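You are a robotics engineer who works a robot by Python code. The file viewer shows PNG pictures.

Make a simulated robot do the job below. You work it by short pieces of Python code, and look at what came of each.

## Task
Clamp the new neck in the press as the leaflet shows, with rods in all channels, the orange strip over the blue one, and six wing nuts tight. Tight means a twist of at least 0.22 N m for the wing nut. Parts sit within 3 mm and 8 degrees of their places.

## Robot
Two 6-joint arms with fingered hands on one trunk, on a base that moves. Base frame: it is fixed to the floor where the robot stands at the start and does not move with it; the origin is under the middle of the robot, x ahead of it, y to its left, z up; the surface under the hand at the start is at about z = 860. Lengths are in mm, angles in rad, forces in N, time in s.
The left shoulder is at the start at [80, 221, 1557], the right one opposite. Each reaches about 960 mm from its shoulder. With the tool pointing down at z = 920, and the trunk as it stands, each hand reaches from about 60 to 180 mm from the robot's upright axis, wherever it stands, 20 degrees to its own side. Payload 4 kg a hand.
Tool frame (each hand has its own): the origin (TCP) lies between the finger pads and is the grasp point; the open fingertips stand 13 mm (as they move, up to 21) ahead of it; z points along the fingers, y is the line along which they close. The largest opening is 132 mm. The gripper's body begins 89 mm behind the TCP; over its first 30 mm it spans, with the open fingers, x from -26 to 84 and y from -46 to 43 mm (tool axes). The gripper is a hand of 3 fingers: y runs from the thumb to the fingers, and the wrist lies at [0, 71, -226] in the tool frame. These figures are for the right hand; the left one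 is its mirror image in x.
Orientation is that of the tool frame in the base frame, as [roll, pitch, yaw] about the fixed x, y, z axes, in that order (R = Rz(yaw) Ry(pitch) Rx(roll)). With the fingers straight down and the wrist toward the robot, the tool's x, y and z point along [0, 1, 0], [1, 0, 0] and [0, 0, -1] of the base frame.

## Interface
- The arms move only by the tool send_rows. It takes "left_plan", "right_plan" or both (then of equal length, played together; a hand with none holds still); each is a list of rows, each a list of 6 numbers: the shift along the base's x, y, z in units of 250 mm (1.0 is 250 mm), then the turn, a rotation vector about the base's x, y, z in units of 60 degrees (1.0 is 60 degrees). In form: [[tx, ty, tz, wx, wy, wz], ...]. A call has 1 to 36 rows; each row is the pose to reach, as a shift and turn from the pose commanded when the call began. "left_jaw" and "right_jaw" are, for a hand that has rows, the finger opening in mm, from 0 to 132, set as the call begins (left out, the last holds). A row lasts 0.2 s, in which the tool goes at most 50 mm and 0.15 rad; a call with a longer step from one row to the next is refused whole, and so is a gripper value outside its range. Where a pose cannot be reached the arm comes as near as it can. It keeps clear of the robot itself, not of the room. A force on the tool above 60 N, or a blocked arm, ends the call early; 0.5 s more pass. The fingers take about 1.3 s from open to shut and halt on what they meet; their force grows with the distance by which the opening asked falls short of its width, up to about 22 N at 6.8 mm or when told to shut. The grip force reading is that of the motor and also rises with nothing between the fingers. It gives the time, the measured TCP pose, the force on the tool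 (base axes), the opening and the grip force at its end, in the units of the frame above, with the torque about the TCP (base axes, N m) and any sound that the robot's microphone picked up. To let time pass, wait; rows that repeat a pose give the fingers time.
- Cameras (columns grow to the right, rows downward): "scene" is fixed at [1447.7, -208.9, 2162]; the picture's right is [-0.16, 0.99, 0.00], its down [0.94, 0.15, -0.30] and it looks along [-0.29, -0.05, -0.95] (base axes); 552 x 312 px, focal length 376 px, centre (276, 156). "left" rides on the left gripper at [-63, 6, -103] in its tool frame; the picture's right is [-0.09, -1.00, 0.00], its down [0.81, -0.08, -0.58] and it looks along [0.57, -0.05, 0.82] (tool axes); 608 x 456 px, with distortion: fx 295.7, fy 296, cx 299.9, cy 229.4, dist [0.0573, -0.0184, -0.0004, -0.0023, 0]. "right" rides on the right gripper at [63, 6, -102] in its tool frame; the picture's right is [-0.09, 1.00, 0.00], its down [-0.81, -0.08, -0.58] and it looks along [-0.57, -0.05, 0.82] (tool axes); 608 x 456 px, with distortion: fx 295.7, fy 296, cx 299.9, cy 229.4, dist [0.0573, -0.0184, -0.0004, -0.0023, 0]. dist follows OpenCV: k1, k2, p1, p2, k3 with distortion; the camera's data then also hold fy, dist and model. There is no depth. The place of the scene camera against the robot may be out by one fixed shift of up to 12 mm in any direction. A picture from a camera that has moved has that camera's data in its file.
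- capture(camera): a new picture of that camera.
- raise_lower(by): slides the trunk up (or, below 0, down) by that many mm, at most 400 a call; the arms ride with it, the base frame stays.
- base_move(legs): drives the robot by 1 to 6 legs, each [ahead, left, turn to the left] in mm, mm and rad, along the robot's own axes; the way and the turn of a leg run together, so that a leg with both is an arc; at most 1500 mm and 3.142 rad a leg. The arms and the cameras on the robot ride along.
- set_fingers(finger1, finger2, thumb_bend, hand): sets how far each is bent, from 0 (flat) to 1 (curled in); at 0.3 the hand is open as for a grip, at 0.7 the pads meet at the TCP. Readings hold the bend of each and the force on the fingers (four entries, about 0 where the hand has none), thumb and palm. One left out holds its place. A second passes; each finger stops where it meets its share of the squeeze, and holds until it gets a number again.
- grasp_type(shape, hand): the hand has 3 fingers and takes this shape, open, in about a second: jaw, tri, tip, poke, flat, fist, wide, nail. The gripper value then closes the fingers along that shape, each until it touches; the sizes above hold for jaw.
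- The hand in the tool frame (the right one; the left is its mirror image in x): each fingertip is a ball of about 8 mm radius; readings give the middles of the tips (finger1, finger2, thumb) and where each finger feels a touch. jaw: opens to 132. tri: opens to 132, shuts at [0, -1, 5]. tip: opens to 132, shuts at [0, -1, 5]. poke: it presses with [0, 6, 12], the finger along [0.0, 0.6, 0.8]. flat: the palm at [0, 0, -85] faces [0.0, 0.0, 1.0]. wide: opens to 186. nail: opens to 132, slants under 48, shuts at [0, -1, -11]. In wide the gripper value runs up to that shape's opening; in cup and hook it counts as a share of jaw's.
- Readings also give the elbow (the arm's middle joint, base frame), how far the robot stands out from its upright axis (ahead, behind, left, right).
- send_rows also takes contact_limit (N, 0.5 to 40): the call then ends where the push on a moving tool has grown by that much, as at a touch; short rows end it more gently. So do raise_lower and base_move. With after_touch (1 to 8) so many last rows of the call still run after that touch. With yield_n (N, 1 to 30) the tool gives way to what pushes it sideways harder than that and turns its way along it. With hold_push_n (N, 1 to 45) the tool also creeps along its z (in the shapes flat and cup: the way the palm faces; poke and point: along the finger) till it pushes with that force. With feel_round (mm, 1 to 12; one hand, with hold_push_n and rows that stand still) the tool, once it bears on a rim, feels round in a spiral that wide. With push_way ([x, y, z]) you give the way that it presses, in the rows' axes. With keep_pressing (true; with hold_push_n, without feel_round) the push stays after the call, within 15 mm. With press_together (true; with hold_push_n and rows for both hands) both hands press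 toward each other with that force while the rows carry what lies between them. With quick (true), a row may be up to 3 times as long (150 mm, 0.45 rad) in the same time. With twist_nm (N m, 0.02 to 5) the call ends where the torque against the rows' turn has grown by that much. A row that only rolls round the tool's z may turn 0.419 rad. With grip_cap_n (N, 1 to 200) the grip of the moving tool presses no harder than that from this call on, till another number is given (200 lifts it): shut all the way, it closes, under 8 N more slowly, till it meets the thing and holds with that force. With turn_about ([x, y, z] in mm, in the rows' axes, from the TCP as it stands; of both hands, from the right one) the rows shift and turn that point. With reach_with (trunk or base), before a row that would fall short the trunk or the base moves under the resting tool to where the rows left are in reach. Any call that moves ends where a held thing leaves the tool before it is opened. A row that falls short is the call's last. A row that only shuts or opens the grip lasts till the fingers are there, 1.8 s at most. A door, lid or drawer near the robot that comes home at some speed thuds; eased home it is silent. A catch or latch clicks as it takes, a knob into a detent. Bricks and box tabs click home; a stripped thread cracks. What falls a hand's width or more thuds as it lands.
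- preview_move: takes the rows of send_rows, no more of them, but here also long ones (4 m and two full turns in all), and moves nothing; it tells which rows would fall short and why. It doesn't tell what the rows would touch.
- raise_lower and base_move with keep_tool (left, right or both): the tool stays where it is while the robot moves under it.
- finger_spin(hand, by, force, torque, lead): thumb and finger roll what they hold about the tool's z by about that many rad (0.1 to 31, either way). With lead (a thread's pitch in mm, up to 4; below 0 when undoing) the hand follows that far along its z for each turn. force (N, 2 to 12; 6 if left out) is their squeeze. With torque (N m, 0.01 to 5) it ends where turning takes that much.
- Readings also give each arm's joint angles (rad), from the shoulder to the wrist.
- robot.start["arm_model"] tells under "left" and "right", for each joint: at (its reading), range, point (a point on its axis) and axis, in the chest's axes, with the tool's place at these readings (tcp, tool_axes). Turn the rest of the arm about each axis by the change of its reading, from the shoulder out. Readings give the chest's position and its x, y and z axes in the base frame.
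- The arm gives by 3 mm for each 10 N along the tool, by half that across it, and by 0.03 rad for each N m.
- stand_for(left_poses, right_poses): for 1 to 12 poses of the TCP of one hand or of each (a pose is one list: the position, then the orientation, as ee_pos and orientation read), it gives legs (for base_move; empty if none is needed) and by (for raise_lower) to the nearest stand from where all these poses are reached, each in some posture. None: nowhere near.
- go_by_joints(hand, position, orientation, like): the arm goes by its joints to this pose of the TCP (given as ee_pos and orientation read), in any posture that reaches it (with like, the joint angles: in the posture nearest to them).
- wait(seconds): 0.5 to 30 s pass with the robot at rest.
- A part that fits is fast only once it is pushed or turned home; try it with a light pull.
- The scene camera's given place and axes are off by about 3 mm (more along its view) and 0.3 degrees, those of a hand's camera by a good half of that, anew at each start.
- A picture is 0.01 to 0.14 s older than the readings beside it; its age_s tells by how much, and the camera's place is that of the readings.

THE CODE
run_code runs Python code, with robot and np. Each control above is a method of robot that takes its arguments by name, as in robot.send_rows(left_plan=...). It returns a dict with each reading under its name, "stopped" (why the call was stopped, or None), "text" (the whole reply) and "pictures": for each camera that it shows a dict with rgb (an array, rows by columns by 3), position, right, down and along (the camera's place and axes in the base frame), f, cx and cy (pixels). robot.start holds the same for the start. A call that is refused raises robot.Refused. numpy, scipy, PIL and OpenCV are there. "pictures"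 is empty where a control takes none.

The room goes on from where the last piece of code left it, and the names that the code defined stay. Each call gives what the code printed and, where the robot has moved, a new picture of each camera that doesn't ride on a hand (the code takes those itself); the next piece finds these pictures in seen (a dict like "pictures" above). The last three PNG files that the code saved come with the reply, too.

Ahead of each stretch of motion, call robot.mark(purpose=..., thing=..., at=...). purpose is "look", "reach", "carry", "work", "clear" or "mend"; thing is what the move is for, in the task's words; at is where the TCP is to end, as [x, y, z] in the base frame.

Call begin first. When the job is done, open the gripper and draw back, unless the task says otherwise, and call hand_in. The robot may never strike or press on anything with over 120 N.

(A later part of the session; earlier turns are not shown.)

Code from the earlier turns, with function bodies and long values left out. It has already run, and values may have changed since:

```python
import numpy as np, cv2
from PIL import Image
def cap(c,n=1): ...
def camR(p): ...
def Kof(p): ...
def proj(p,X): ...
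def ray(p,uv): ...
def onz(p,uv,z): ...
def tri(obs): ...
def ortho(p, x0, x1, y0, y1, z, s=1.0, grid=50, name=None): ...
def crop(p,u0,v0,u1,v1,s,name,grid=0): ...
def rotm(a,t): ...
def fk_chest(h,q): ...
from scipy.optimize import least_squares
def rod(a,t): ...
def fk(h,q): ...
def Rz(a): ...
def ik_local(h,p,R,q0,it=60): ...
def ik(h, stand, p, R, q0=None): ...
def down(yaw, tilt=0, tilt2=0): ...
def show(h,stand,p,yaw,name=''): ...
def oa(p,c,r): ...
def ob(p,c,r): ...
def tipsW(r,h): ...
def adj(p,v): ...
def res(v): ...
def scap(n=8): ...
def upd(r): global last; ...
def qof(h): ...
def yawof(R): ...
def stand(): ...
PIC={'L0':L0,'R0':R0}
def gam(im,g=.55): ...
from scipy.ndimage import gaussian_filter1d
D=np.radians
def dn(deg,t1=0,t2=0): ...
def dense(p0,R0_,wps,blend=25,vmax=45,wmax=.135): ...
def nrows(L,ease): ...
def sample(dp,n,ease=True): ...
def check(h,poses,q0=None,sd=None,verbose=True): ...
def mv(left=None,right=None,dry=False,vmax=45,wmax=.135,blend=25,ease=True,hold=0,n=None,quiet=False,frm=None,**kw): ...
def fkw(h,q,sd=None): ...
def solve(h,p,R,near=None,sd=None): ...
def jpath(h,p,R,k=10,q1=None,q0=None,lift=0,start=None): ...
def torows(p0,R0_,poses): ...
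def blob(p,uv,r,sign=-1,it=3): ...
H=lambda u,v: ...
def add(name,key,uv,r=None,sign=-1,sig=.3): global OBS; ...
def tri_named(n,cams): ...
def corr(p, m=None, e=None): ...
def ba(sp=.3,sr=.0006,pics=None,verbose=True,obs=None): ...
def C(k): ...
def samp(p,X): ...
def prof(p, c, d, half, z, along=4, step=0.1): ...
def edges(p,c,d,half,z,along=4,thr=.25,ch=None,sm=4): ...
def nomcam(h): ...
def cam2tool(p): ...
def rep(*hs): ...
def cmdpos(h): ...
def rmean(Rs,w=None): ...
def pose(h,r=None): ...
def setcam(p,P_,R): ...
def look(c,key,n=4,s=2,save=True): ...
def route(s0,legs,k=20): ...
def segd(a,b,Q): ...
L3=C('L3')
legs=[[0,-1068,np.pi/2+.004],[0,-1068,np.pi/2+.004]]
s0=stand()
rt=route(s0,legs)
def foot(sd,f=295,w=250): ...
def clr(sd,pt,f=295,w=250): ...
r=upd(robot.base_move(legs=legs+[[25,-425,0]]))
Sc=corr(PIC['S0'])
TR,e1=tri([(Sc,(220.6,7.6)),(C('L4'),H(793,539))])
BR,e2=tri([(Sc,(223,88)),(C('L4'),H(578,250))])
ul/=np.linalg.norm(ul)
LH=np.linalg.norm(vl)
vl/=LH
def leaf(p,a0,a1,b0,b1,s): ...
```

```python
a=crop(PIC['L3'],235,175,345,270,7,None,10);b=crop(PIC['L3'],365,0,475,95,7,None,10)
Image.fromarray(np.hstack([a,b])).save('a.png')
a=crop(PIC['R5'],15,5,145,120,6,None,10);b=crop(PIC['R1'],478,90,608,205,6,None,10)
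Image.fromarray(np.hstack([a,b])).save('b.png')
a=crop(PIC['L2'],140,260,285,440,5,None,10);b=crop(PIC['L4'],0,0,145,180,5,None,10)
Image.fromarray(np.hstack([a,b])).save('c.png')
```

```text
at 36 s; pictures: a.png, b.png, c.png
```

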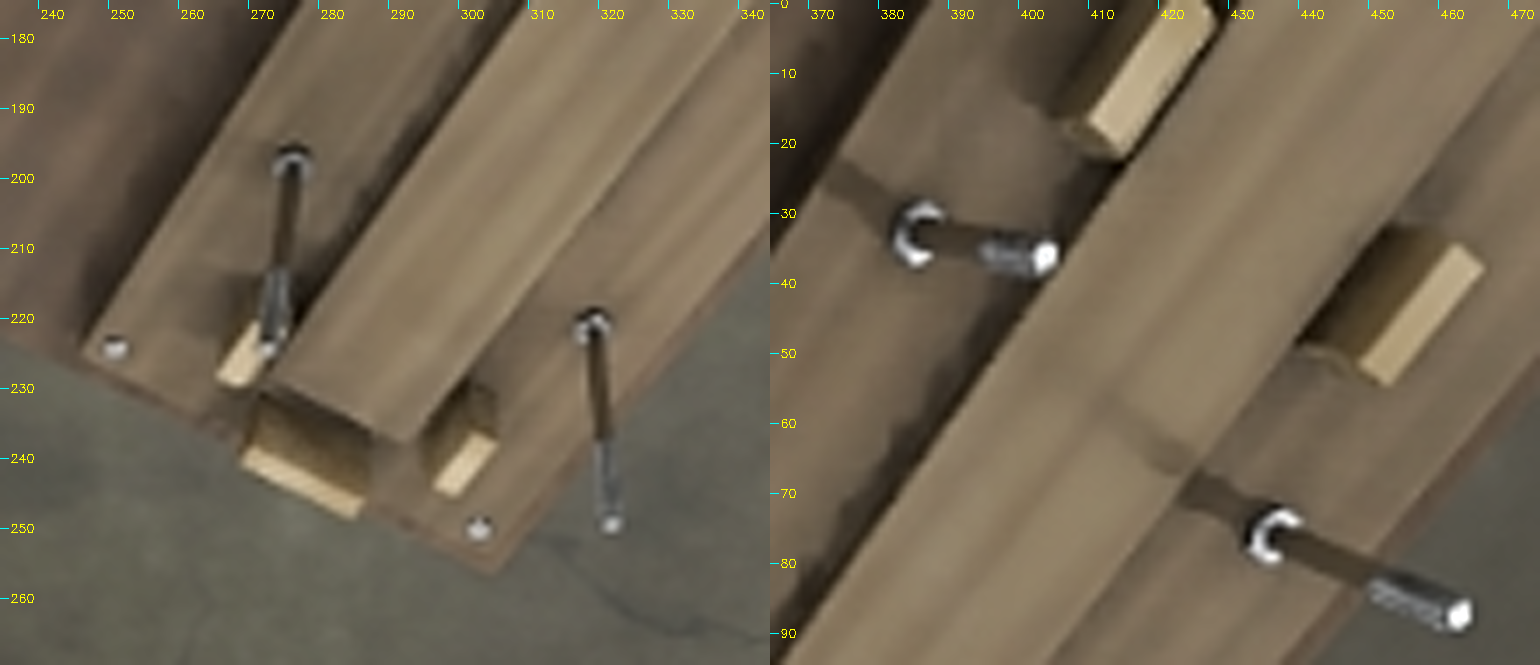

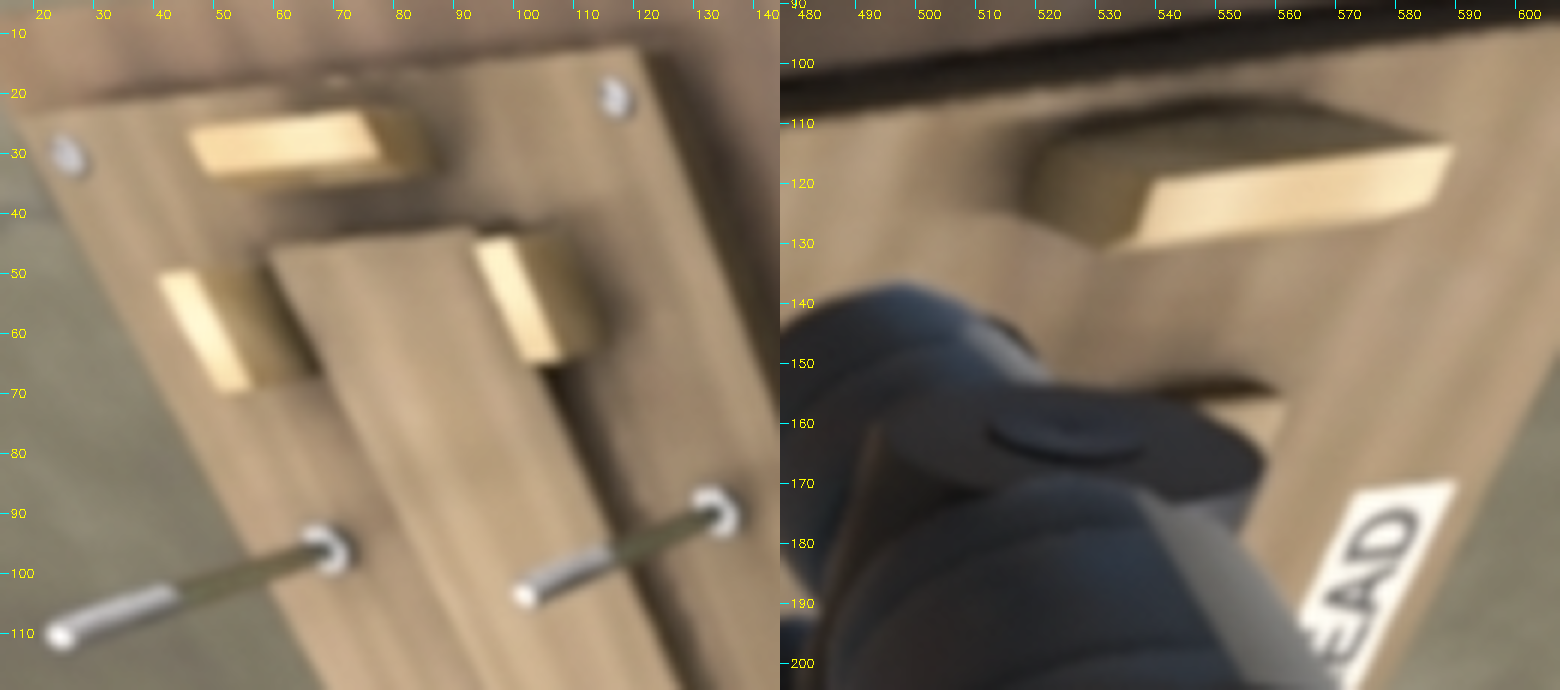

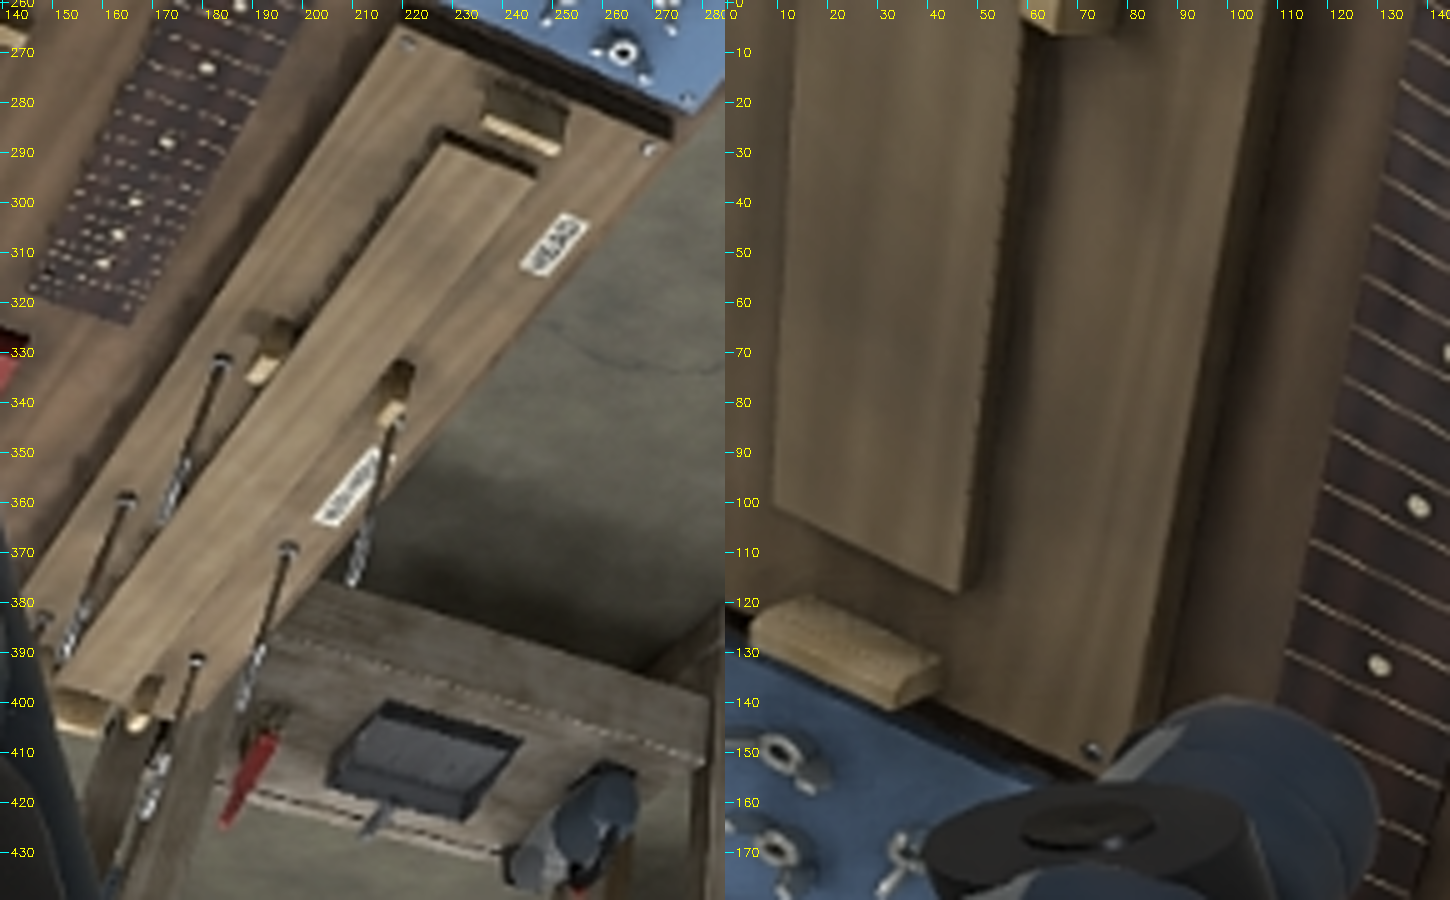

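```python
def cp_(u0,v0,s,xo=0): return lambda c,r:np.array([u0+(c-xo)/s-.5,v0+r/s-.5])
A=cp_(235,175,7);B=cp_(365,0,7,770);R5c=cp_(15,5,6);R1c=cp_(478,90,6,780);L2c=cp_(140,260,5);L4c=cp_(0,0,5,725)
# studs: H heel, M middle, N nut end; b back (small x), f front; T top, B base
for n,k,uv in [('HbT','L3',A(268,347)),('HfT','L3',A(612,525)),('HbB','L3',A(292,164)),('HfB','L3',A(593,326)),('scrHb','L3',A(115,349)),('scrHf','L3',A(479,529)),
 ('NbT','L3',B(1045,257)),('NfT','L3',B(1458,615)),('NbB','L3',B(921,233)),('NfB','L3',B(1273,536)),
 ('HbT','R5',R5c(525,596)),('HfT','R5',R5c(60,636)),('HbB','R5',R5c(714,512)),('HfB','R5',R5c(323,549)),('scrHb','R5',R5c(615,98)),('scrHf','R5',R5c(68,157)),
 ('NbB','L2',L2c(222,363)),('NbT','L2',L2c(165,520)),('NfT','L2',L2c(352,585)),('MbB','L2',L2c(126,503)),('MfB','L2',L2c(289,551)),('HfB','L2',L2c(197,662)),('MfT','L2',L2c(241,709)),('scr1','L2',L2c(408,43)),('scr1','L4',L4c(1094,750)),
 ('MbB','L3',H(646,259)),('MfB','L3',H(739,321)),('MbT','L3',H(653.5,298.5)),('MfT','L3',H(760,366)),('MbB','R5',H(343,366)),('MfB','R5',H(236,375)),('MbT','R5',H(305,414)),('MfT','R5',H(178,426)),
 ('NbB','R1',H(877,631)),('MbB','R1',H(850,750)),
 ('bedHb','R5',R5c(474,228)),('bedHf','R5',R5c(270,249)),('bedHf','L3',A(404,443)),('bedHb','L3',A(268,381)),('bedNb','L4',L4c(960,592)),('bedNf','L4',L4c(773,508)),('bedNb','L2',L2c(441,140)),('bedNf','L2',L2c(535,179)),
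 ]: add(n,k,uv,sig=.6)
for n,uv in zip(['d4','d5','d6','d7','d8'],[(261,266),(277,202),(292,142),(301,104),(309,68)]):add(n,'L4',H(*uv),3.5,1)
add('caulh','L4',H(510,141),3.5);add('b3b','L3',H(590,79),4);add('b3a','L3',H(522,206),3.5)
m,e,X=ba(.6,.0008);MNT=m
for k,v in X.items():print(k,v.round(1))
```

```text
cost 27.4 dof 85
left [ 0.89  0.08 -1.31 -0.49  2.44 -3.88]
right [-0.13  0.43  0.78 -1.44  0.98 -2.42]
scene [ 5.67  3.67 -5.16  0.42 10.27 -4.11]
L0 [ 0.14 -0.08  0.01  0.01 -0.16 -0.15] rms 0.17 []
L1 [-0.27  0.02 -0.1  -0.03  0.2   0.11] rms 0.07 []
L2 [ 0.48  0.   -0.03  0.02 -0.46  0.42] rms 0.12 []
L3 [-0.38 -0.04 -0.01 -0.06  0.31 -0.04] rms 0.25 []
L4 [ 0.1  -0.02  0.09  0.04 -0.14 -0.06] rms 0.08 []
R0 [ 0.06  0.2  -0.05  0.05  0.06  0.23] rms 0.04 []
R1 [-0.1  -0.2   0.05 -0.12  0.   -0.04] rms 0.05 []
R2 [-0.06  0.1   0.03  0.02 -0.02  0.09] rms 0.22 []
R5 [ 0.03 -0.02 -0.02  0.04  0.04 -0.1 ] rms 0.22 []
S0 [0. 0. 0. 0. 0. 0.] rms 0.12 []
HbB [1157.  -821.7  882.2]
HbT [1157.  -821.2  974.9]
HfB [1261.2 -816.2  881.4]
HfT [1261.1 -816.3  974.4]
MbB [1149.2 -661.2  881.3]
MbT [1149.6 -662.   971.8]
MfB [1252.7 -655.8  881. ]
MfT [1252.7 -656.3  973.8]
NbB [1140.3 -501.8  880.9]
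NbT [1140.9 -501.6  972.1]
NfT [1243.3 -496.8  975.9]
b1a [822.2 183.8 874.8]
b1b [816.9 287.8 874.7]
b2a [893.5  90.6 875. ]
b2b [888.1 194.4 875.6]
b3a [1040.1 -688.6  874.7]
b3b [1036.9 -584.3  875.1]
bedHb [1187.6 -884.5  887.4]
bedHf [1236.9 -881.9  886.6]
bedNb [1153.6 -267.7  886. ]
bedNf [1204.  -263.5  887.3]
caulh [ 911.7 -528.6  897.7]
ch1 [698.1 287.7 880.6]
ch2 [672.7 287.1 880.7]
cka [1062.6   29.6  862.8]
ckb [1099.5  405.7  864.5]
d1 [1030.7 -151.3  865.4]
d2 [1035.3 -210.4  865.6]
d3 [1039.5 -263.1  865.4]
d4 [1043.1 -309.9  865.5]
d5 [1047.9 -370.9  865.4]
d6 [1051.9 -422.1  865.3]
d7 [1054.1 -451.7  865.4]
nheel [707.9 312.3 880.6]
scr1 [1112.5 -228.   876.6]
scrHb [1147.7 -908.1  879.1]
scrHf [1279.3 -901.2  878.8]
at 36 s; pictures: none, as the robot has not moved
```

```python
PO=np.array([1201.0,-659.0,0]);PA=3.0
def PW(u,v,z):
    a=D(PA);return PO+u*np.array([-np.sin(a),np.cos(a),0])+v*np.array([np.cos(a),np.sin(a),0])+[0,0,z]
def WP(X):
    a=D(PA);d=np.array(X,float)-PO;return np.stack([d@[-np.sin(a),np.cos(a),0],d@[np.cos(a),np.sin(a),0],d[...,2]],-1)
def portho(p,u0,u1,v0,v1,z,s=3,grid=20,name=None,gain=None):
    us=np.arange(u0,u1,1/s);vs=np.arange(v0,v1,1/s);a=D(PA)
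    X=PO+[0,0,z]+us[None,:,None]*np.array([-np.sin(a),np.cos(a),0])+vs[:,None,None]*np.array([np.cos(a),np.sin(a),0])
    im=samp(p,X)
    if gain: im=255*(np.clip(im,0,255)/255)**gain
    im=np.clip(im,0,255).astype(np.uint8)
    if grid:
        ov=im.copy()
        for v in np.arange(np.ceil(v0/grid)*grid,v1,grid): r=int(round((v-v0)*s));cv2.line(ov,(0,r),(im.shape[1],r),(0,255,255),1)
        for u in np.arange(np.ceil(u0/grid)*grid,u1,grid): c=int(round((u-u0)*s));cv2.line(ov,(c,0),(c,im.shape[0]),(0,255,255),1)
        im=cv2.addWeighted(im,.8,ov,.2,0)
        for v in np.arange(np.ceil(v0/grid)*grid,v1,grid): cv2.putText(im,str(int(v)),(2,int((v-v0)*s)-2),0,.4,(255,255,0),1)
        for u in np.arange(np.ceil(u0/grid)*grid,u1,grid): cv2.putText(im,str(int(u)),(int((u-u0)*s)+2,12),0,.4,(255,255,0),1)
    if name: Image.fromarray(im).save(name)
    return im
def ssd(a,b,c,d):
    Q=c+np.linspace(0,1,25)[:,None]*(d-c);return segd(a,b,Q)
def armsegs(h,q,sd=None):
    p,R,pts=fkw(h,q,sd);c=p+R@nomcam(h)[0]
    return [('up',pts[1],pts[2],60),('fore',pts[2],pts[4],55),('wr',pts[4],p-R[:,2]*100,55),('hand',p-R[:,2]*100,p-R[:,2]*25,45),('cam',c,c-R[:,2]*20,25)]
def duo(left,right,held=0,vmax=45,wmax=.135,blend=25,q0=None,sd=None,P0=None):
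    W={'left':left,'right':right};q={h:qof(h) for h in W} if q0 is None else dict(q0);sd=sd or stand()
    P0=P0 or {h:pose(h) for h in W}
    dp={h:dense(*P0[h],W[h],blend,vmax,wmax) for h in W if W[h]}
    n=max(nrows(d[0][-1],True) for d in dp.values());ps={h:sample(dp[h],n) if h in dp else [P0[h]]*n for h in W};best=(1e9,)
    for i in range(n):
        S={}
        for h in W:q[h]=ik(h,sd,*ps[h][i],q[h])[0]['q'];S[h]=armsegs(h,q[h],sd)
        if held:p,R=ps['right'][i];S['right'].append(('held',p-R[:,0]*held,p+R[:,0]*held,25))
        for a in S['left']:
            for b in S['right']:
                d=ssd(a[1],a[2],b[1],b[2])-a[3]-b[3]
                if d<best[0]:best=(round(d),i,a[0],b[0])
    print('  arms clearance',best)
obs1=(PW(-235,105,1000),dn(93))
wl=jpath('left',*obs1)
wr=[((1040,-340,1150),dn(3)),((1100,-400,1060),dn(3)),(PW(103,0,1025),dn(3))]
for a in wl:print(a[0].round(),a[1][:,2].round(2))
duo(wl,wr,held=345);mv(left=wl,right=wr,dry=True)
Image.fromarray(np.vstack([portho(corr(PIC['S0']),-280,460,-70,70,z,2.3) for z in (877,905)])).save('a.png')
```

```text
[ 875. -630. 1252.] [-0.  0. -1.]
[ 903. -688. 1210.] [-0.    0.01 -1.  ]
[ 940. -740. 1171.] [-0.    0.01 -1.  ]
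[ 984. -786. 1135.] [-0.    0.01 -1.  ]
[1034. -824. 1103.] [-0.    0.01 -1.  ]
[1088. -854. 1074.] [-0.    0.01 -1.  ]
[1145. -876. 1049.] [-0.  0. -1.]
[1204. -888. 1028.] [-0.  0. -1.]
[1262. -892. 1012.] [-0.  0. -1.]
[1318. -888. 1000.] [ 0.  0. -1.]
  arms clearance (-8, 13, 'hand', 'held')
  plan left n 17 minmarg 0.35 maxdq 0.08 elbowz 1179 err 0.0 q end [ 0.78 -0.16  1.97 -0.51 -1.33 -2.32] elbow [1552. -573. 1179.]
  plan right n 17 minmarg 0.10 maxdq 0.07 elbowz 1194 err 0.0 q end [-0.98  0.28  1.52 -0.56 -1.39 -2.21] elbow [1451. -266. 1207.]
dry ok True
at 36 s; pictures: scene, a.png
```

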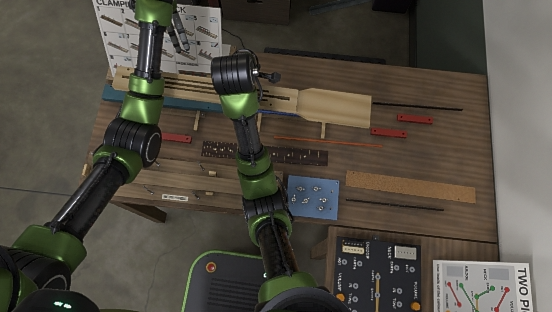

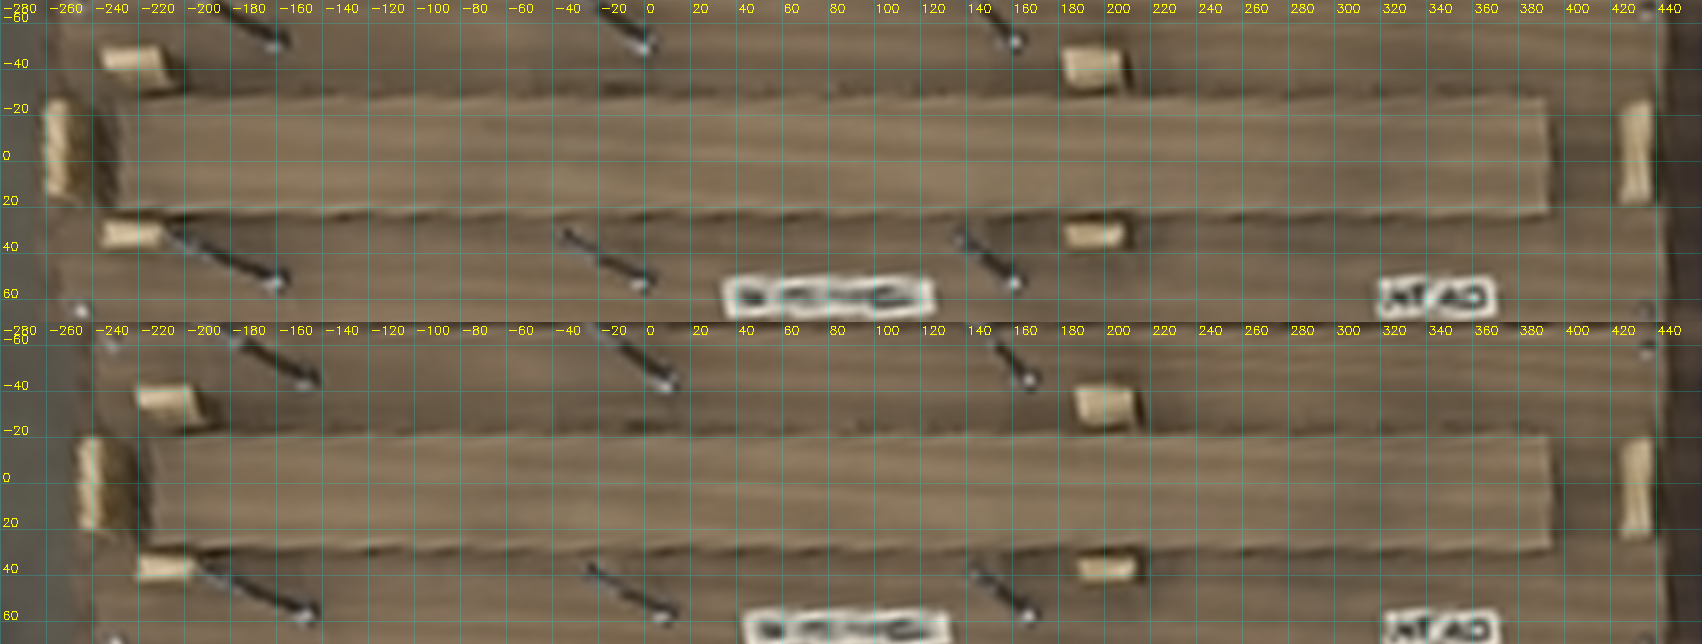

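```python
wl=[((900,-720,1230),dn(45)),((1030,-900,1140),dn(66)),((1200,-990,1060),dn(85)),((1315,-945,1015),dn(93)),obs1]
wr=[((1035,-335,1150),dn(3)),((1060,-350,1060),dn(3)),((1150,-400,1035),dn(3)),(PW(106,0,1025),dn(3))]
duo(wl,wr,held=345)
robot.mark(purpose='carry',thing='neck',at=PW(106,0,1025).tolist())
mv(left=wl,right=wr,vmax=40)
look('left','L5');look('right','R7');
```

```text
arms clearance (35, 19, 'hand', 'held')
  plan left n 22 minmarg 0.34 maxdq 0.10 elbowz 1179 err 0.0 q end [ 0.78 -0.16  1.97 -0.51 -1.33 -2.32] elbow [1552. -573. 1179.]
  plan right n 22 minmarg 0.09 maxdq 0.06 elbowz 1185 err 0.0 q end [-0.97  0.28  1.53 -0.56 -1.39 -2.22] elbow [1452. -263. 1206.]
  >> ["left joints allow a turn about the tool's z of: [0.524, -1.047]", "right joints allow a turn about the tool's z of: [1.047, -0.698]"]
t 41.5 stopped None | stand [1616.5  -365.2    -3.12 1557.  ]
  left [1318.9 -887.  1002.8] rd- [ 1.3 -1.1 -0.4] yaw 92.83 z [ 0.002 -0.001] F [-0.2, -0.5, -0.4] T [-0.01, -0.02, -0.01] w 131.9 g 0.1 q [ 0.77 -0.15  1.97 -0.51 -1.34 -2.32]
  right [1195.1 -551.  1026. ] rd- [ 1.  -0.1 -0.7] yaw 3.09 z [ 0.002 -0.004] F [0.2, -0.4, -4.6] T [-0.02, -0.02, 0.0] w 51.6 g 21.9 q [-0.96  0.28  1.54 -0.55 -1.38 -2.22]
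at 42 s; pictures: scene, L5.png, R7.png
```

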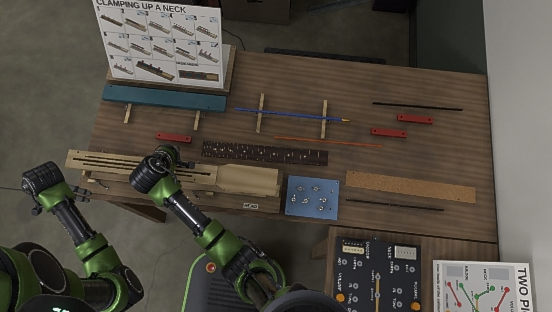

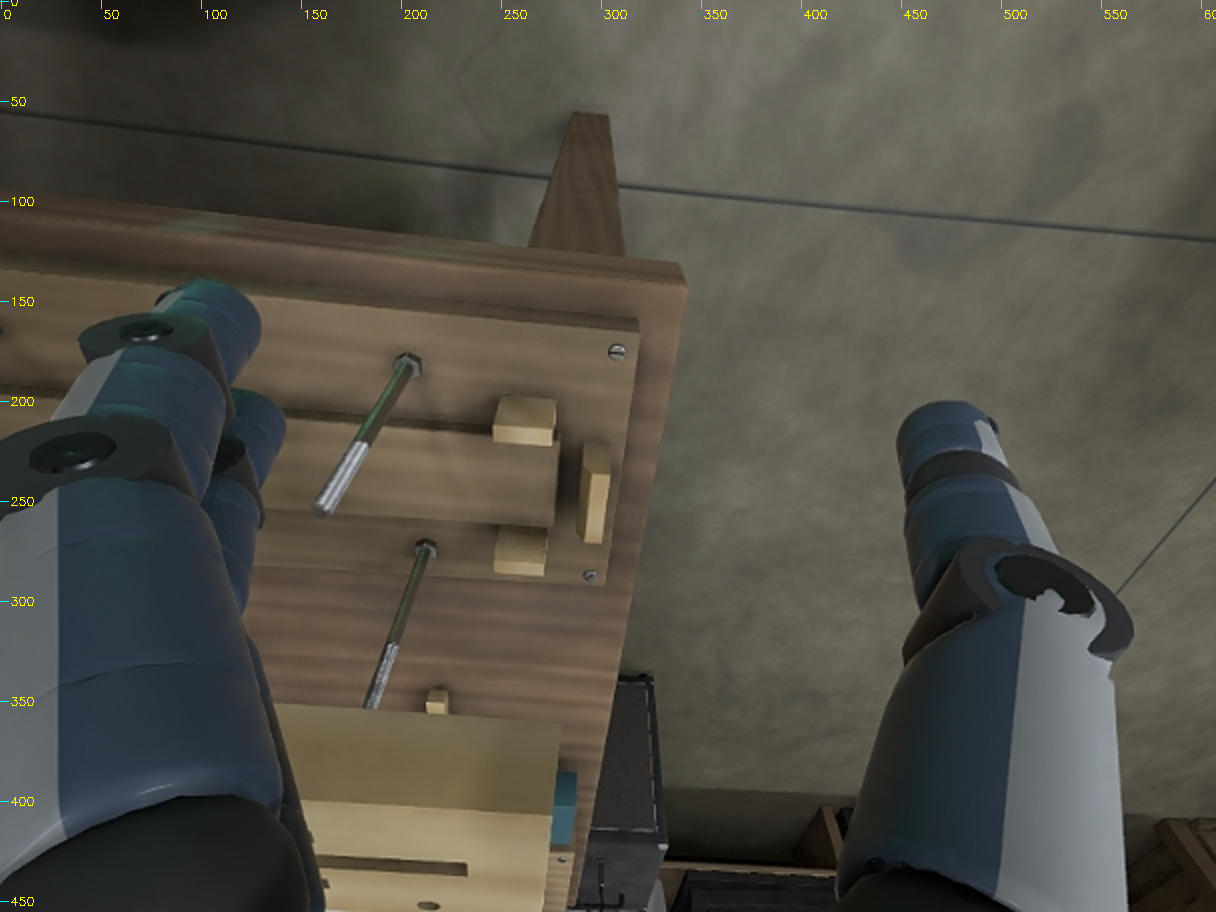

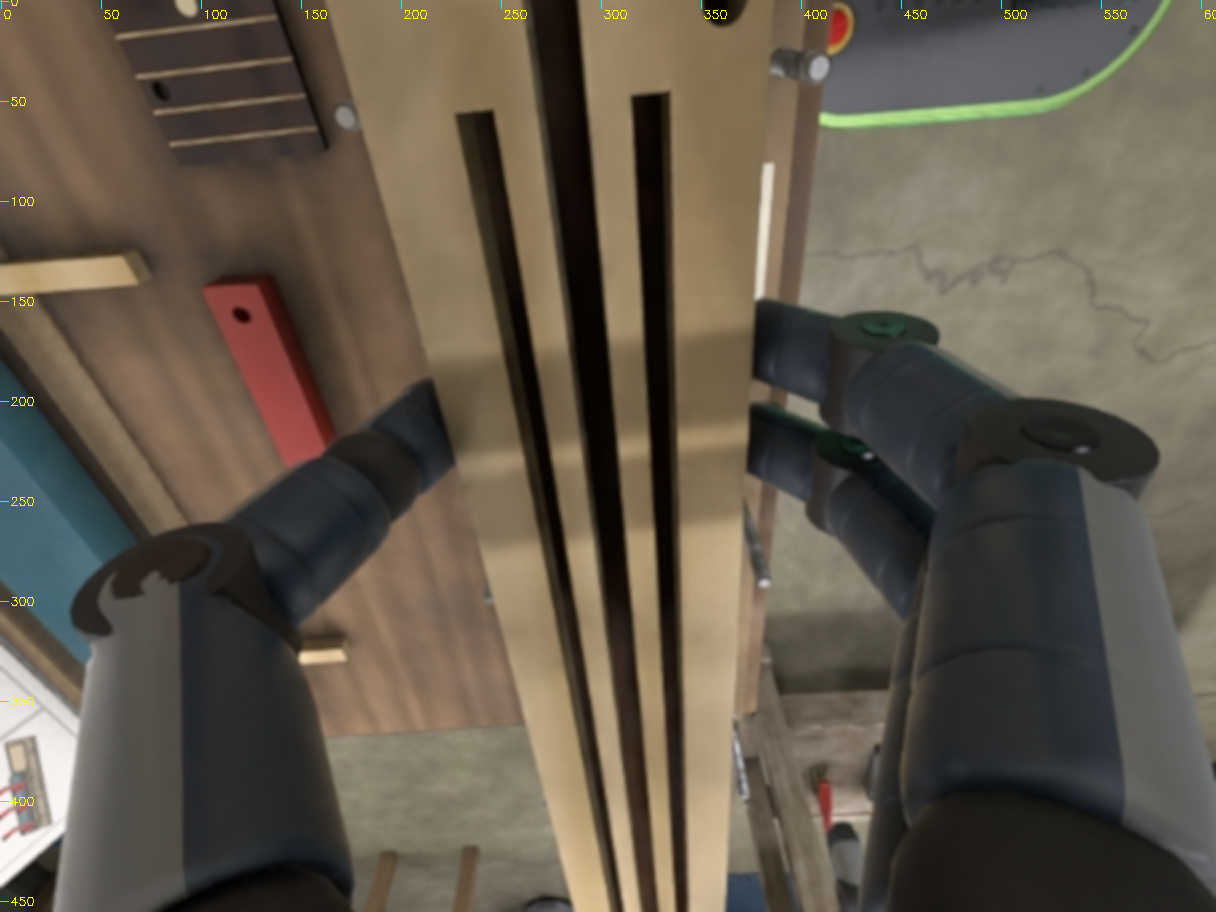

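```python
from scipy.ndimage import map_coordinates
def Tm(v):  # v: u,v,z, roll(about u), pitch(about v), yaw in the press frame -> world function
    a=D(PA);Bm=np.array([[-np.sin(a),np.cos(a),0],[np.cos(a),np.sin(a),0],[0,0,1]]).T
    def f(Xl):
        Xl=np.asarray(Xl,float);r,pt,yw=v[3:6]
        # roll: z rises with v ; pitch: z rises with u ; yaw: v rises with u
        R=rod([0,0,1.],yw)@rod([0,1.,0],-pt)@rod([1.,0,0],r)
        return PO+(Xl@R.T+v[:3])@Bm.T
    return f
def edgefind(p,uv,nrm,pol,rng,ch=None,sm=.8):
    g=p['rgbf'].mean(2) if ch is None else p['rgbf']@np.array(ch,float)
    t=np.arange(-rng-2,rng+2.01,.1);tg=np.array([-nrm[1],nrm[0]])
    pts=uv[None,None]+t[None,:,None]*nrm+np.array([-1.5,0,1.5])[:,None,None]*tg
    v=map_coordinates(g,[pts[...,1],pts[...,0]],order=3 if False else 1,mode='nearest').mean(0)
    d=gaussian_filter1d(v,sm*10,order=1)*10;d=np.abs(d) if pol==0 else d*pol
    d[np.abs(t)>rng]=-1e9;i=d.argmax()
    return t[i],d[i]
def fitedges(items,x0,sig,rngs=(6,3,2),minG=2.5,draw=None,verbose=True):
    # items: (pic, func(x)->(A,B) world ends, n, polarity[, opts]); polarity +1: brighter to the left of A->B in the picture
    x=np.array(x0,float);sig=np.array(sig,float)
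    for rng in rngs:
        M=[]
        for j,it in enumerate(items):
            p,f,n,pol=it[:4];op=it[4] if len(it)>4 else {}
            A_,B_=f(x);s=(np.arange(n)+.5)/n;Xs=A_+s[:,None]*(B_-A_);uv=proj(p,Xs);uv2=proj(p,Xs+(B_-A_)/np.linalg.norm(B_-A_)*.5)
            for k in range(n):
                if not(np.isfinite(uv[k]).all() and 3<uv[k,0]<p['rgb'].shape[1]-4 and 2<uv[k,1]<p['rgb'].shape[0]-3):continue
                if 'mask' in op and not op['mask'](uv[k]):continue
                tg=uv2[k]-uv[k];tg/=np.linalg.norm(tg);nr=np.array([tg[1],-tg[0]])
                t,gv=edgefind(p,uv[k],nr,pol,min(rng,op.get('rng',99)),op.get('ch'))
                if gv>op.get('minG',minG) and abs(t)<rng-.05:M.append((j,s[k],uv[k]+t*nr,nr))
        G={}
        for m_ in M:G.setdefault(m_[0],[]).append(m_)
        G={j:(np.array([m_[1] for m_ in g]),np.array([m_[2] for m_ in g]),np.array([m_[3] for m_ in g])) for j,g in G.items()}
        def rs(x):
            o=[]
            for j,(s,q,nr) in G.items():
                A_,B_=items[j][1](x);o.append(((proj(items[j][0],A_+s[:,None]*(B_-A_))-q)*nr).sum(1))
            return o
        f=least_squares(lambda z:np.r_[np.concatenate(rs(x0+z*sig))/.4,z],(x-x0)/sig,loss='soft_l1');x=x0+f.x*sig
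    if verbose:print('  fit',x.round(4),'| res',[(j,len(r),round(float(np.median(r)),1)) for j,r in zip(G,rs(x))])
    if draw:
        ps=[]
        for it in items:
            if not any(it[0] is q for q in ps):ps.append(it[0])
        ims=[]
        for p in ps:
            im=cv2.resize(p['rgb'],None,fx=2,fy=2,interpolation=cv2.INTER_CUBIC)
            for j,it in enumerate(items):
                if it[0] is p:
                    A_,B_=it[1](x)
                    for q in proj(p,A_+np.linspace(0,1,40)[:,None]*(B_-A_)):
                        if np.isfinite(q).all():cv2.circle(im,(int(q[0]*2+1),int(q[1]*2+1)),1,(0,255,0),-1)
                    if j in G:
                        for q in G[j][1]:cv2.circle(im,(int(q[0]*2+1),int(q[1]*2+1)),2,(255,0,0),-1)
            ims.append(im)
        hh=max(i.shape[0] for i in ims);Image.fromarray(np.hstack([np.pad(i,((0,hh-i.shape[0]),(0,0),(0,0))) for i in ims])).save(draw)
    return x
L5c=C('L5');R7c=C('R7')
add('HfT','L5',H(321,513),sig=.5);add('HfB','L5',H(408,366),sig=.8);add('HbB','L5',H(426,549),sig=.8);add('scrHf','L5',H(618,352),sig=.5);add('scrHb','L5',H(590,575),sig=.5)
add('NbT','R7',H(347,117),5,1,.4);add('NfT','R7',H(819,67),5,1,.4);add('b3b','R7',H(242,315),4);add('MfT','R7',H(765,582),sig=.7)
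m,e,X=ba(.6,.0008);MNT=m;PE=e
def C(k): return corr(PIC[k],None,PE.get(k))
for k in X:
    if k[0] in 'HMN' or k[:3] in('bed','scr'):print(k,WP(X[k]).round(1))
a=crop(PIC['L5'],230,185,320,300,8,None,10);b=crop(PIC['L5'],150,341,300,456,8,None,10)
Image.fromarray(np.hstack([a,b])).save('a.png')
```

```text
cost 30.4 dof 103
left [ 0.77  0.08 -1.39 -0.67  2.53 -3.73]
right [-0.03  0.4   0.66 -1.62  0.84 -2.48]
scene [ 5.59  3.62 -5.16  0.43 10.34 -4.12]
L0 [ 0.13 -0.1   0.02 -0.01 -0.16 -0.15] rms 0.16 []
L1 [-0.27  0.01 -0.11 -0.04  0.21  0.1 ] rms 0.08 []
L2 [ 0.48  0.05  0.02 -0.   -0.47  0.44] rms 0.17 []
L3 [-0.37 -0.06 -0.02 -0.02  0.28 -0.08] rms 0.27 []
L4 [ 0.09 -0.01  0.1   0.06 -0.14 -0.05] rms 0.08 []
L5 [-0.03  0.05 -0.05  0.03  0.01  0.01] rms 0.05 []
R0 [ 0.07  0.21 -0.03  0.05  0.04  0.23] rms 0.04 []
R1 [-0.12 -0.24  0.02 -0.1   0.01 -0.05] rms 0.05 []
R2 [-0.04  0.11  0.03  0.03 -0.03  0.08] rms 0.22 []
R5 [ 0.01 -0.05  0.   -0.02  0.04 -0.11] rms 0.23 []
R7 [ 0.03  0.02 -0.   -0.1   0.01  0.04] rms 0.06 []
S0 [0. 0. 0. 0. 0. 0.] rms 0.12 []
HbB [-160.2  -52.2  881.8]
HbT [-159.8  -52.5  975. ]
HfB [-160.2   51.9  881.7]
HfT [-160.1   51.4  975.1]
MbB [  0.5 -51.9 881.4]
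MbT [ -0.4 -51.5 971.9]
MfB [  0.4  51.8 881.2]
MfT [ -0.   51.9 973.8]
NbB [160.1 -52.4 881. ]
NbT [159.7 -52.4 973.4]
NfT [159.7  51.1 975.9]
bedHb [-224.6  -25.2  887.6]
bedHf [-224.6   24.2  886.7]
bedNb [393.2 -26.9 886.1]
bedNf [394.8  23.7 887.5]
scr1 [435.1 -65.9 876.8]
scrHb [-246.   -66.2  879. ]
scrHf [-246.2   65.5  878.8]
at 42 s; pictures: a.png
```

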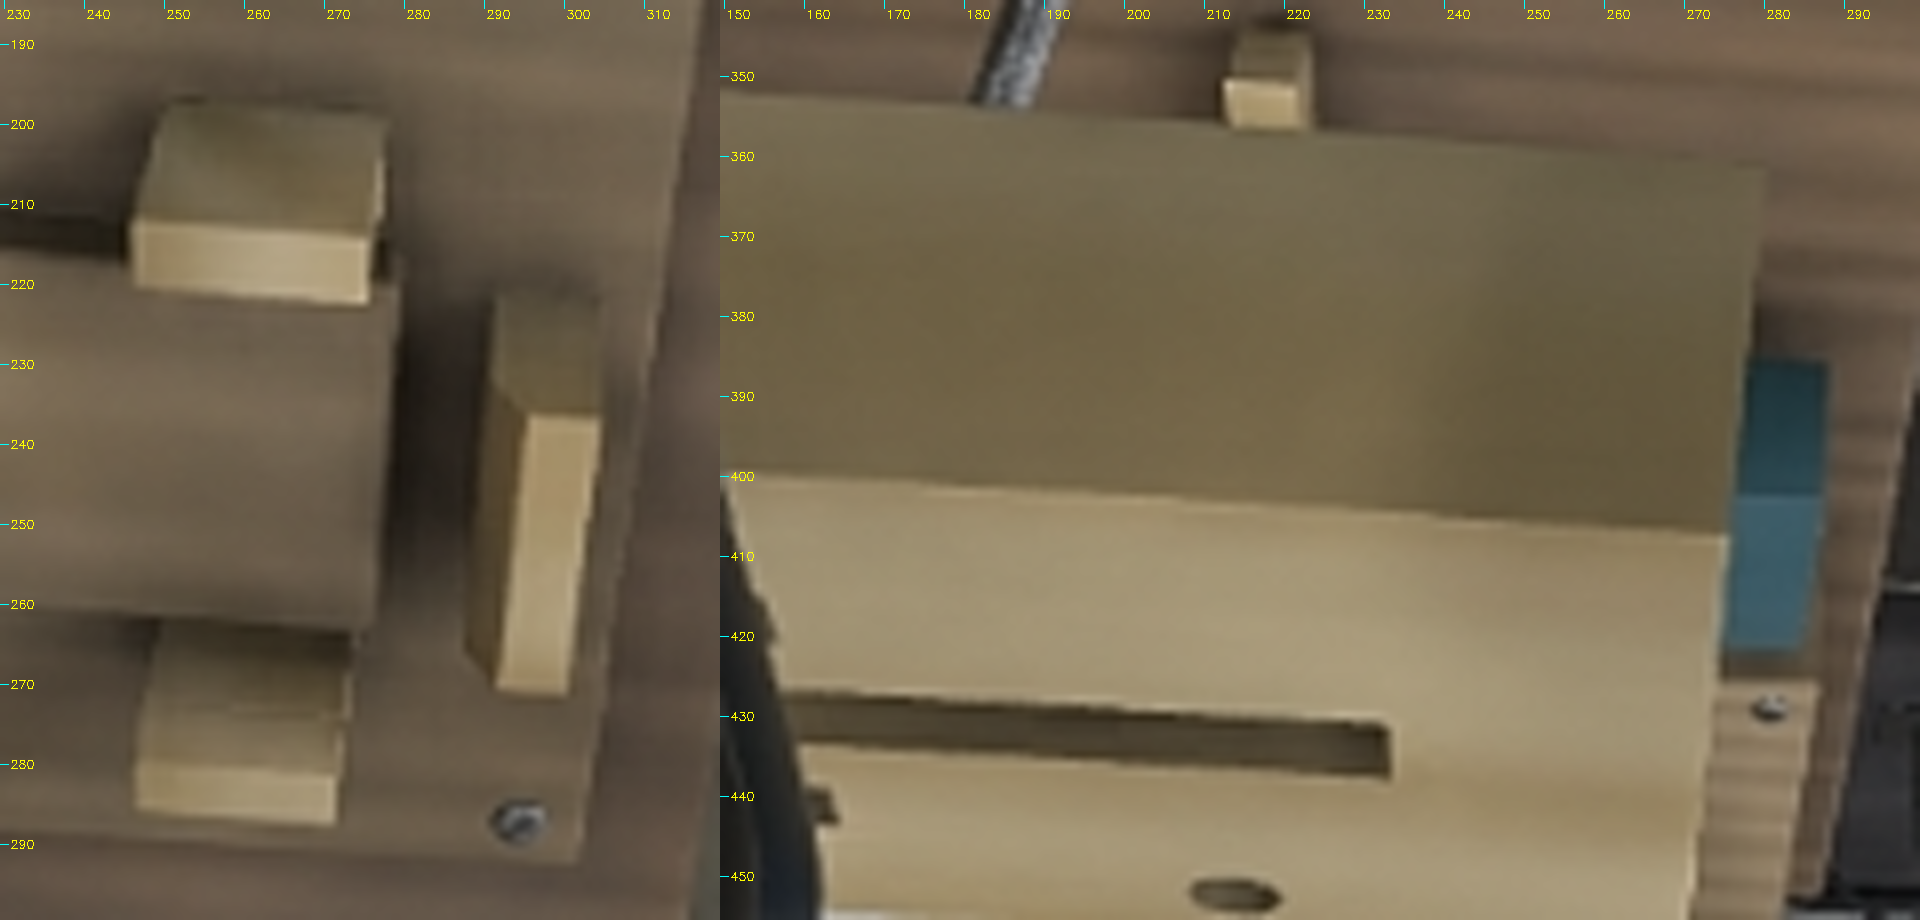

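```python
def seg(a,b,off=0): return lambda x:tuple(Tm(x[off:off+6])([a,b]))
def side(p,f,x,vec):
    # polarity: +1 if the world direction 'vec' (bright side) is to the left of the segment in the picture
    A_,B_=f(x);M_=(A_+B_)/2
    for s in(.5,.25,.75,.1,.9,.02,.98):
        M_=A_+s*(B_-A_);uv=proj(p,[M_,M_+(B_-A_)/np.linalg.norm(B_-A_),M_+vec])
        if np.isfinite(uv).all() and 0<uv[0,1]<456 and 0<uv[0,0]<608:break
    tg=uv[1]-uv[0];return 1 if np.array([tg[1],-tg[0]])@(uv[2]-uv[0])>0 else -1
UH=PW(1,0,0)-PO;VH=PW(0,1,0)-PO;ZH=np.array([0,0,1.])
def it(p,f,x,n,vec=None,**op): return (p,f,n,0 if vec is None else side(p,f,x,np.array(vec,float)),op)
NK=dict(hw=29.0,s0=54,s1=393.5,c0=20)
def neck_items(p,x,u0,u1,n=14,outer=True,center=True,**op):
    o=[]
    if outer:o+=[it(p,seg((u0,s*NK['hw'],0),(u1,s*NK['hw'],0)),x,n,-s*VH,**op) for s in(1,-1)]
    for v,s in[(15.1,1),(9.9,-1),(-9.9,1),(-15.1,-1)]:
        if min(u1,390)>max(u0,58):o.append(it(p,seg((max(u0,58),v,0),(min(u1,390),v,0)),x,n,s*VH,**op))
    if center:
        for v,s in[(3.4,1),(-3.4,-1)]:o.append(it(p,seg((max(u0,24),v,0),(min(u1,415),v,0)),x,n,s*VH,**op))
    return o
L5c=C('L5');R7c=C('R7')
tp=WP(pose('right')[0]);print(tp)
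x0=np.array([tp[0]-341,tp[1],tp[2]+5,0,0,0,393.5])
print('heel corner from L5 on v=29:',[WP(onz(L5c,cp_(150,341,8,720)(1729,537),z)).round(1) for z in(1028,1031,1034)])
def mk(x):
    I=neck_items(R7c,x,110,390,20)
    I+=[it(R7c,lambda x,v=v:tuple(Tm(x)([(x[6],v-1.5,0),(x[6],v+1.5,0)])),x,3,UH) for v in(12.5,-12.5)]
    mk_=lambda uv:uv[0]>165
    I+=[it(L5c,seg((3,29,0),(55,29,0)),x,10,-VH,mask=mk_),it(L5c,seg((0,-25,0),(0,25,0)),x,8,UH),it(L5c,seg((24,3.4,0),(55,3.4,0)),x,6,VH,mask=mk_),it(L5c,seg((24,-3.4,0),(55,-3.4,0)),x,6,-VH,mask=mk_)]
    return I
xN=fitedges(mk(x0),x0,[5,5,5,.05,.05,.05,2],rngs=(12,6,3,2),draw='a.png')
f=Tm(xN);print([WP(f(q)).round(1) for q in[(0,0,0),(341,0,0),(430,0,0),(660,0,0)]])
```

```text
[ 108.12862182   -0.25834796 1026.04495152]
heel corner from L5 on v=29: [array([-232.3,   -4.6, 1028. ]), array([-232.2,    2.1, 1031. ]), array([-232. ,    8.7, 1034. ])]
  fit [-232.2889   -1.1117 1028.6116   -0.0068    0.0138    0.0019  395.71  ] | res [(0, 14, 0.8), (1, 17, -0.9), (2, 20, 0.6), (3, 20, 0.4), (4, 20, -0.3), (5, 20, -0.8), (6, 20, 0.1), (7, 20, -0.1), (8, 3, -0.1), (9, 3, 0.1), (11, 7, -0.1), (13, 4, 4.6)]
[array([-232.3,   -1.1, 1028.6]), array([ 108.7,   -0.5, 1033.3]), array([ 197.7,   -0.3, 1034.5]), array([ 427.6,    0.1, 1037.7])]
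at 42 s; pictures: none, as the robot has not moved
```

```python
x0=np.array([-232,-.5,1043,0,-.033,0,394])
xN=fitedges(mk(x0),x0,[5,5,5,.05,.05,.05,2],rngs=(10,5,3,2),draw='a.png')
f=Tm(xN);print([WP(f(q)).round(1) for q in[(0,0,0),(341,0,0),(430,0,0),(660,0,0)]])
q=cp_(150,341,8,720)
def onplane(p,uv,P0,n):
    d=ray(p,uv)[0];return p['position']+d*((P0-p['position'])@n)/(d@n)
def toloc(x,Xw):
    f=Tm(x);o=f((0,0,0));M=np.array([f(e)-o for e in np.eye(3)]);return M@(Xw-o)
def locpt(p,x,uv,w=0,ax=2):
    f=Tm(x);e=np.eye(3)[ax];return toloc(x,onplane(p,uv,f(e*w),f(e)-f((0,0,0))))
print('bottom corner',locpt(L5c,xN,q(1768,170),29,1).round(1),'chan end',locpt(L5c,xN,q(1390,750)).round(1),'hole',locpt(L5c,xN,q(1236,895)).round(1),'side chan',locpt(L5c,xN,q(835,806)).round(1))
print('hole head',locpt(R7c,xN,H(722,26)).round(1),locpt(R7c,xN,H(746,0)).round(1),locpt(R7c,xN,H(700,0)).round(1))
```

```text
fit [-231.7365   -0.3341 1043.341    -0.0086   -0.0358   -0.0007  394.9864] | res [(0, 16, -0.2), (1, 17, 0.4), (2, 19, -0.1), (3, 19, -0.0), (4, 18, 0.0), (5, 18, -0.2), (6, 19, -0.0), (7, 19, 0.1), (8, 3, 0.1), (9, 3, -0.0), (10, 9, 0.1), (11, 7, -0.0), (12, 5, 0.1), (13, 6, -0.3)]
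[array([-231.7,   -0.3, 1043.3]), array([ 109. ,   -0.6, 1031.1]), array([ 198. ,   -0.6, 1027.9]), array([ 427.8,   -0.8, 1019.7])]
bottom corner [ -0.   29.  -21.4] chan end [19.3  0.3 -0. ] hole [ 30.  -22.4  -0. ] side chan [ 54.5 -12.5  -0. ]
hole head [401.5  22.4   0. ] [403.9  25.5  -0. ] [404.5  19.5   0. ]
at 42 s; pictures: none, as the robot has not moved
```

```python
q=cp_(230,185,8)
for z in(900,903,906,909):
    print(z,[WP(onz(L5c,q(*a),z))[:2].round(1).tolist() for a in[(370,232),(368,302),(340,771),(336,824),(527,414),(600,416),(497,692)]])
def frame(x):
    f=Tm(x);o=f((0,0,0));M=np.array([f(e)-o for e in np.eye(3)]).T;return o,M
def carry_to(h,xa,xb,frm=None):
    oa_,Ma=frame(xa);ob_,Mb=frame(xb);p,R=frm or pose(h);Rr=Mb@Ma.T
    return ob_+Rr@(p-oa_),Rr@R
tgt=lambda z,u=-235.5,v=0:np.array([u,v,z,0,0,0])
w1=carry_to('right',xN,tgt(1005));w2=carry_to('right',xN,tgt(933))
print(w2[0],w2[1][:,2])
robot.mark(purpose='carry',thing='neck',at=w2[0].tolist())
mv(right=[w1,w2],vmax=20,wmax=.03,blend=8)
look('left','L6');look('right','R8');
```

```text
900 [[-221.5, 39.2], [-221.7, 30.6], [-221.7, -37.9], [-221.6, -47.0], [-239.5, 17.7], [-247.4, 18.1], [-239.6, -23.2]]
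903 [[-221.6, 41.1], [-221.8, 32.6], [-221.8, -34.9], [-221.7, -43.8], [-239.4, 19.9], [-247.2, 20.3], [-239.4, -20.4]]
906 [[-221.7, 43.0], [-221.9, 34.6], [-221.9, -31.9], [-221.8, -40.7], [-239.2, 22.1], [-246.9, 22.5], [-239.3, -17.7]]
909 [[-221.8, 44.9], [-222.0, 36.6], [-222.0, -28.8], [-221.9, -37.5], [-239.1, 24.3], [-246.6, 24.7], [-239.1, -14.9]]
[1195.88002492 -554.35815805  927.88930944] [ 0.0086312   0.03230765 -0.9994407 ]
  plan right n 7 minmarg 0.64 maxdq 0.07 elbowz 1208 err 0.0 q end [-0.97  0.31  1.2  -0.61 -1.16 -2.06] elbow [1449. -273. 1212.]
  >> ["right joints allow a turn about the tool's z of: [1.745, -0.698]"]
t 43.4 stopped None | stand [1616.5  -365.2    -3.12 1557.  ]
  right [1196.4 -554.4  929. ] rd- [-0.   0.1 -0.1] yaw 3.12 z [0.01  0.033] F [0.0, 0.1, -6.0] T [0.0, 0.02, 0.01] w 51.8 g 21.8 q [-0.97  0.31  1.2  -0.61 -1.16 -2.07]
at 43 s; pictures: scene, L6.png, R8.png
```

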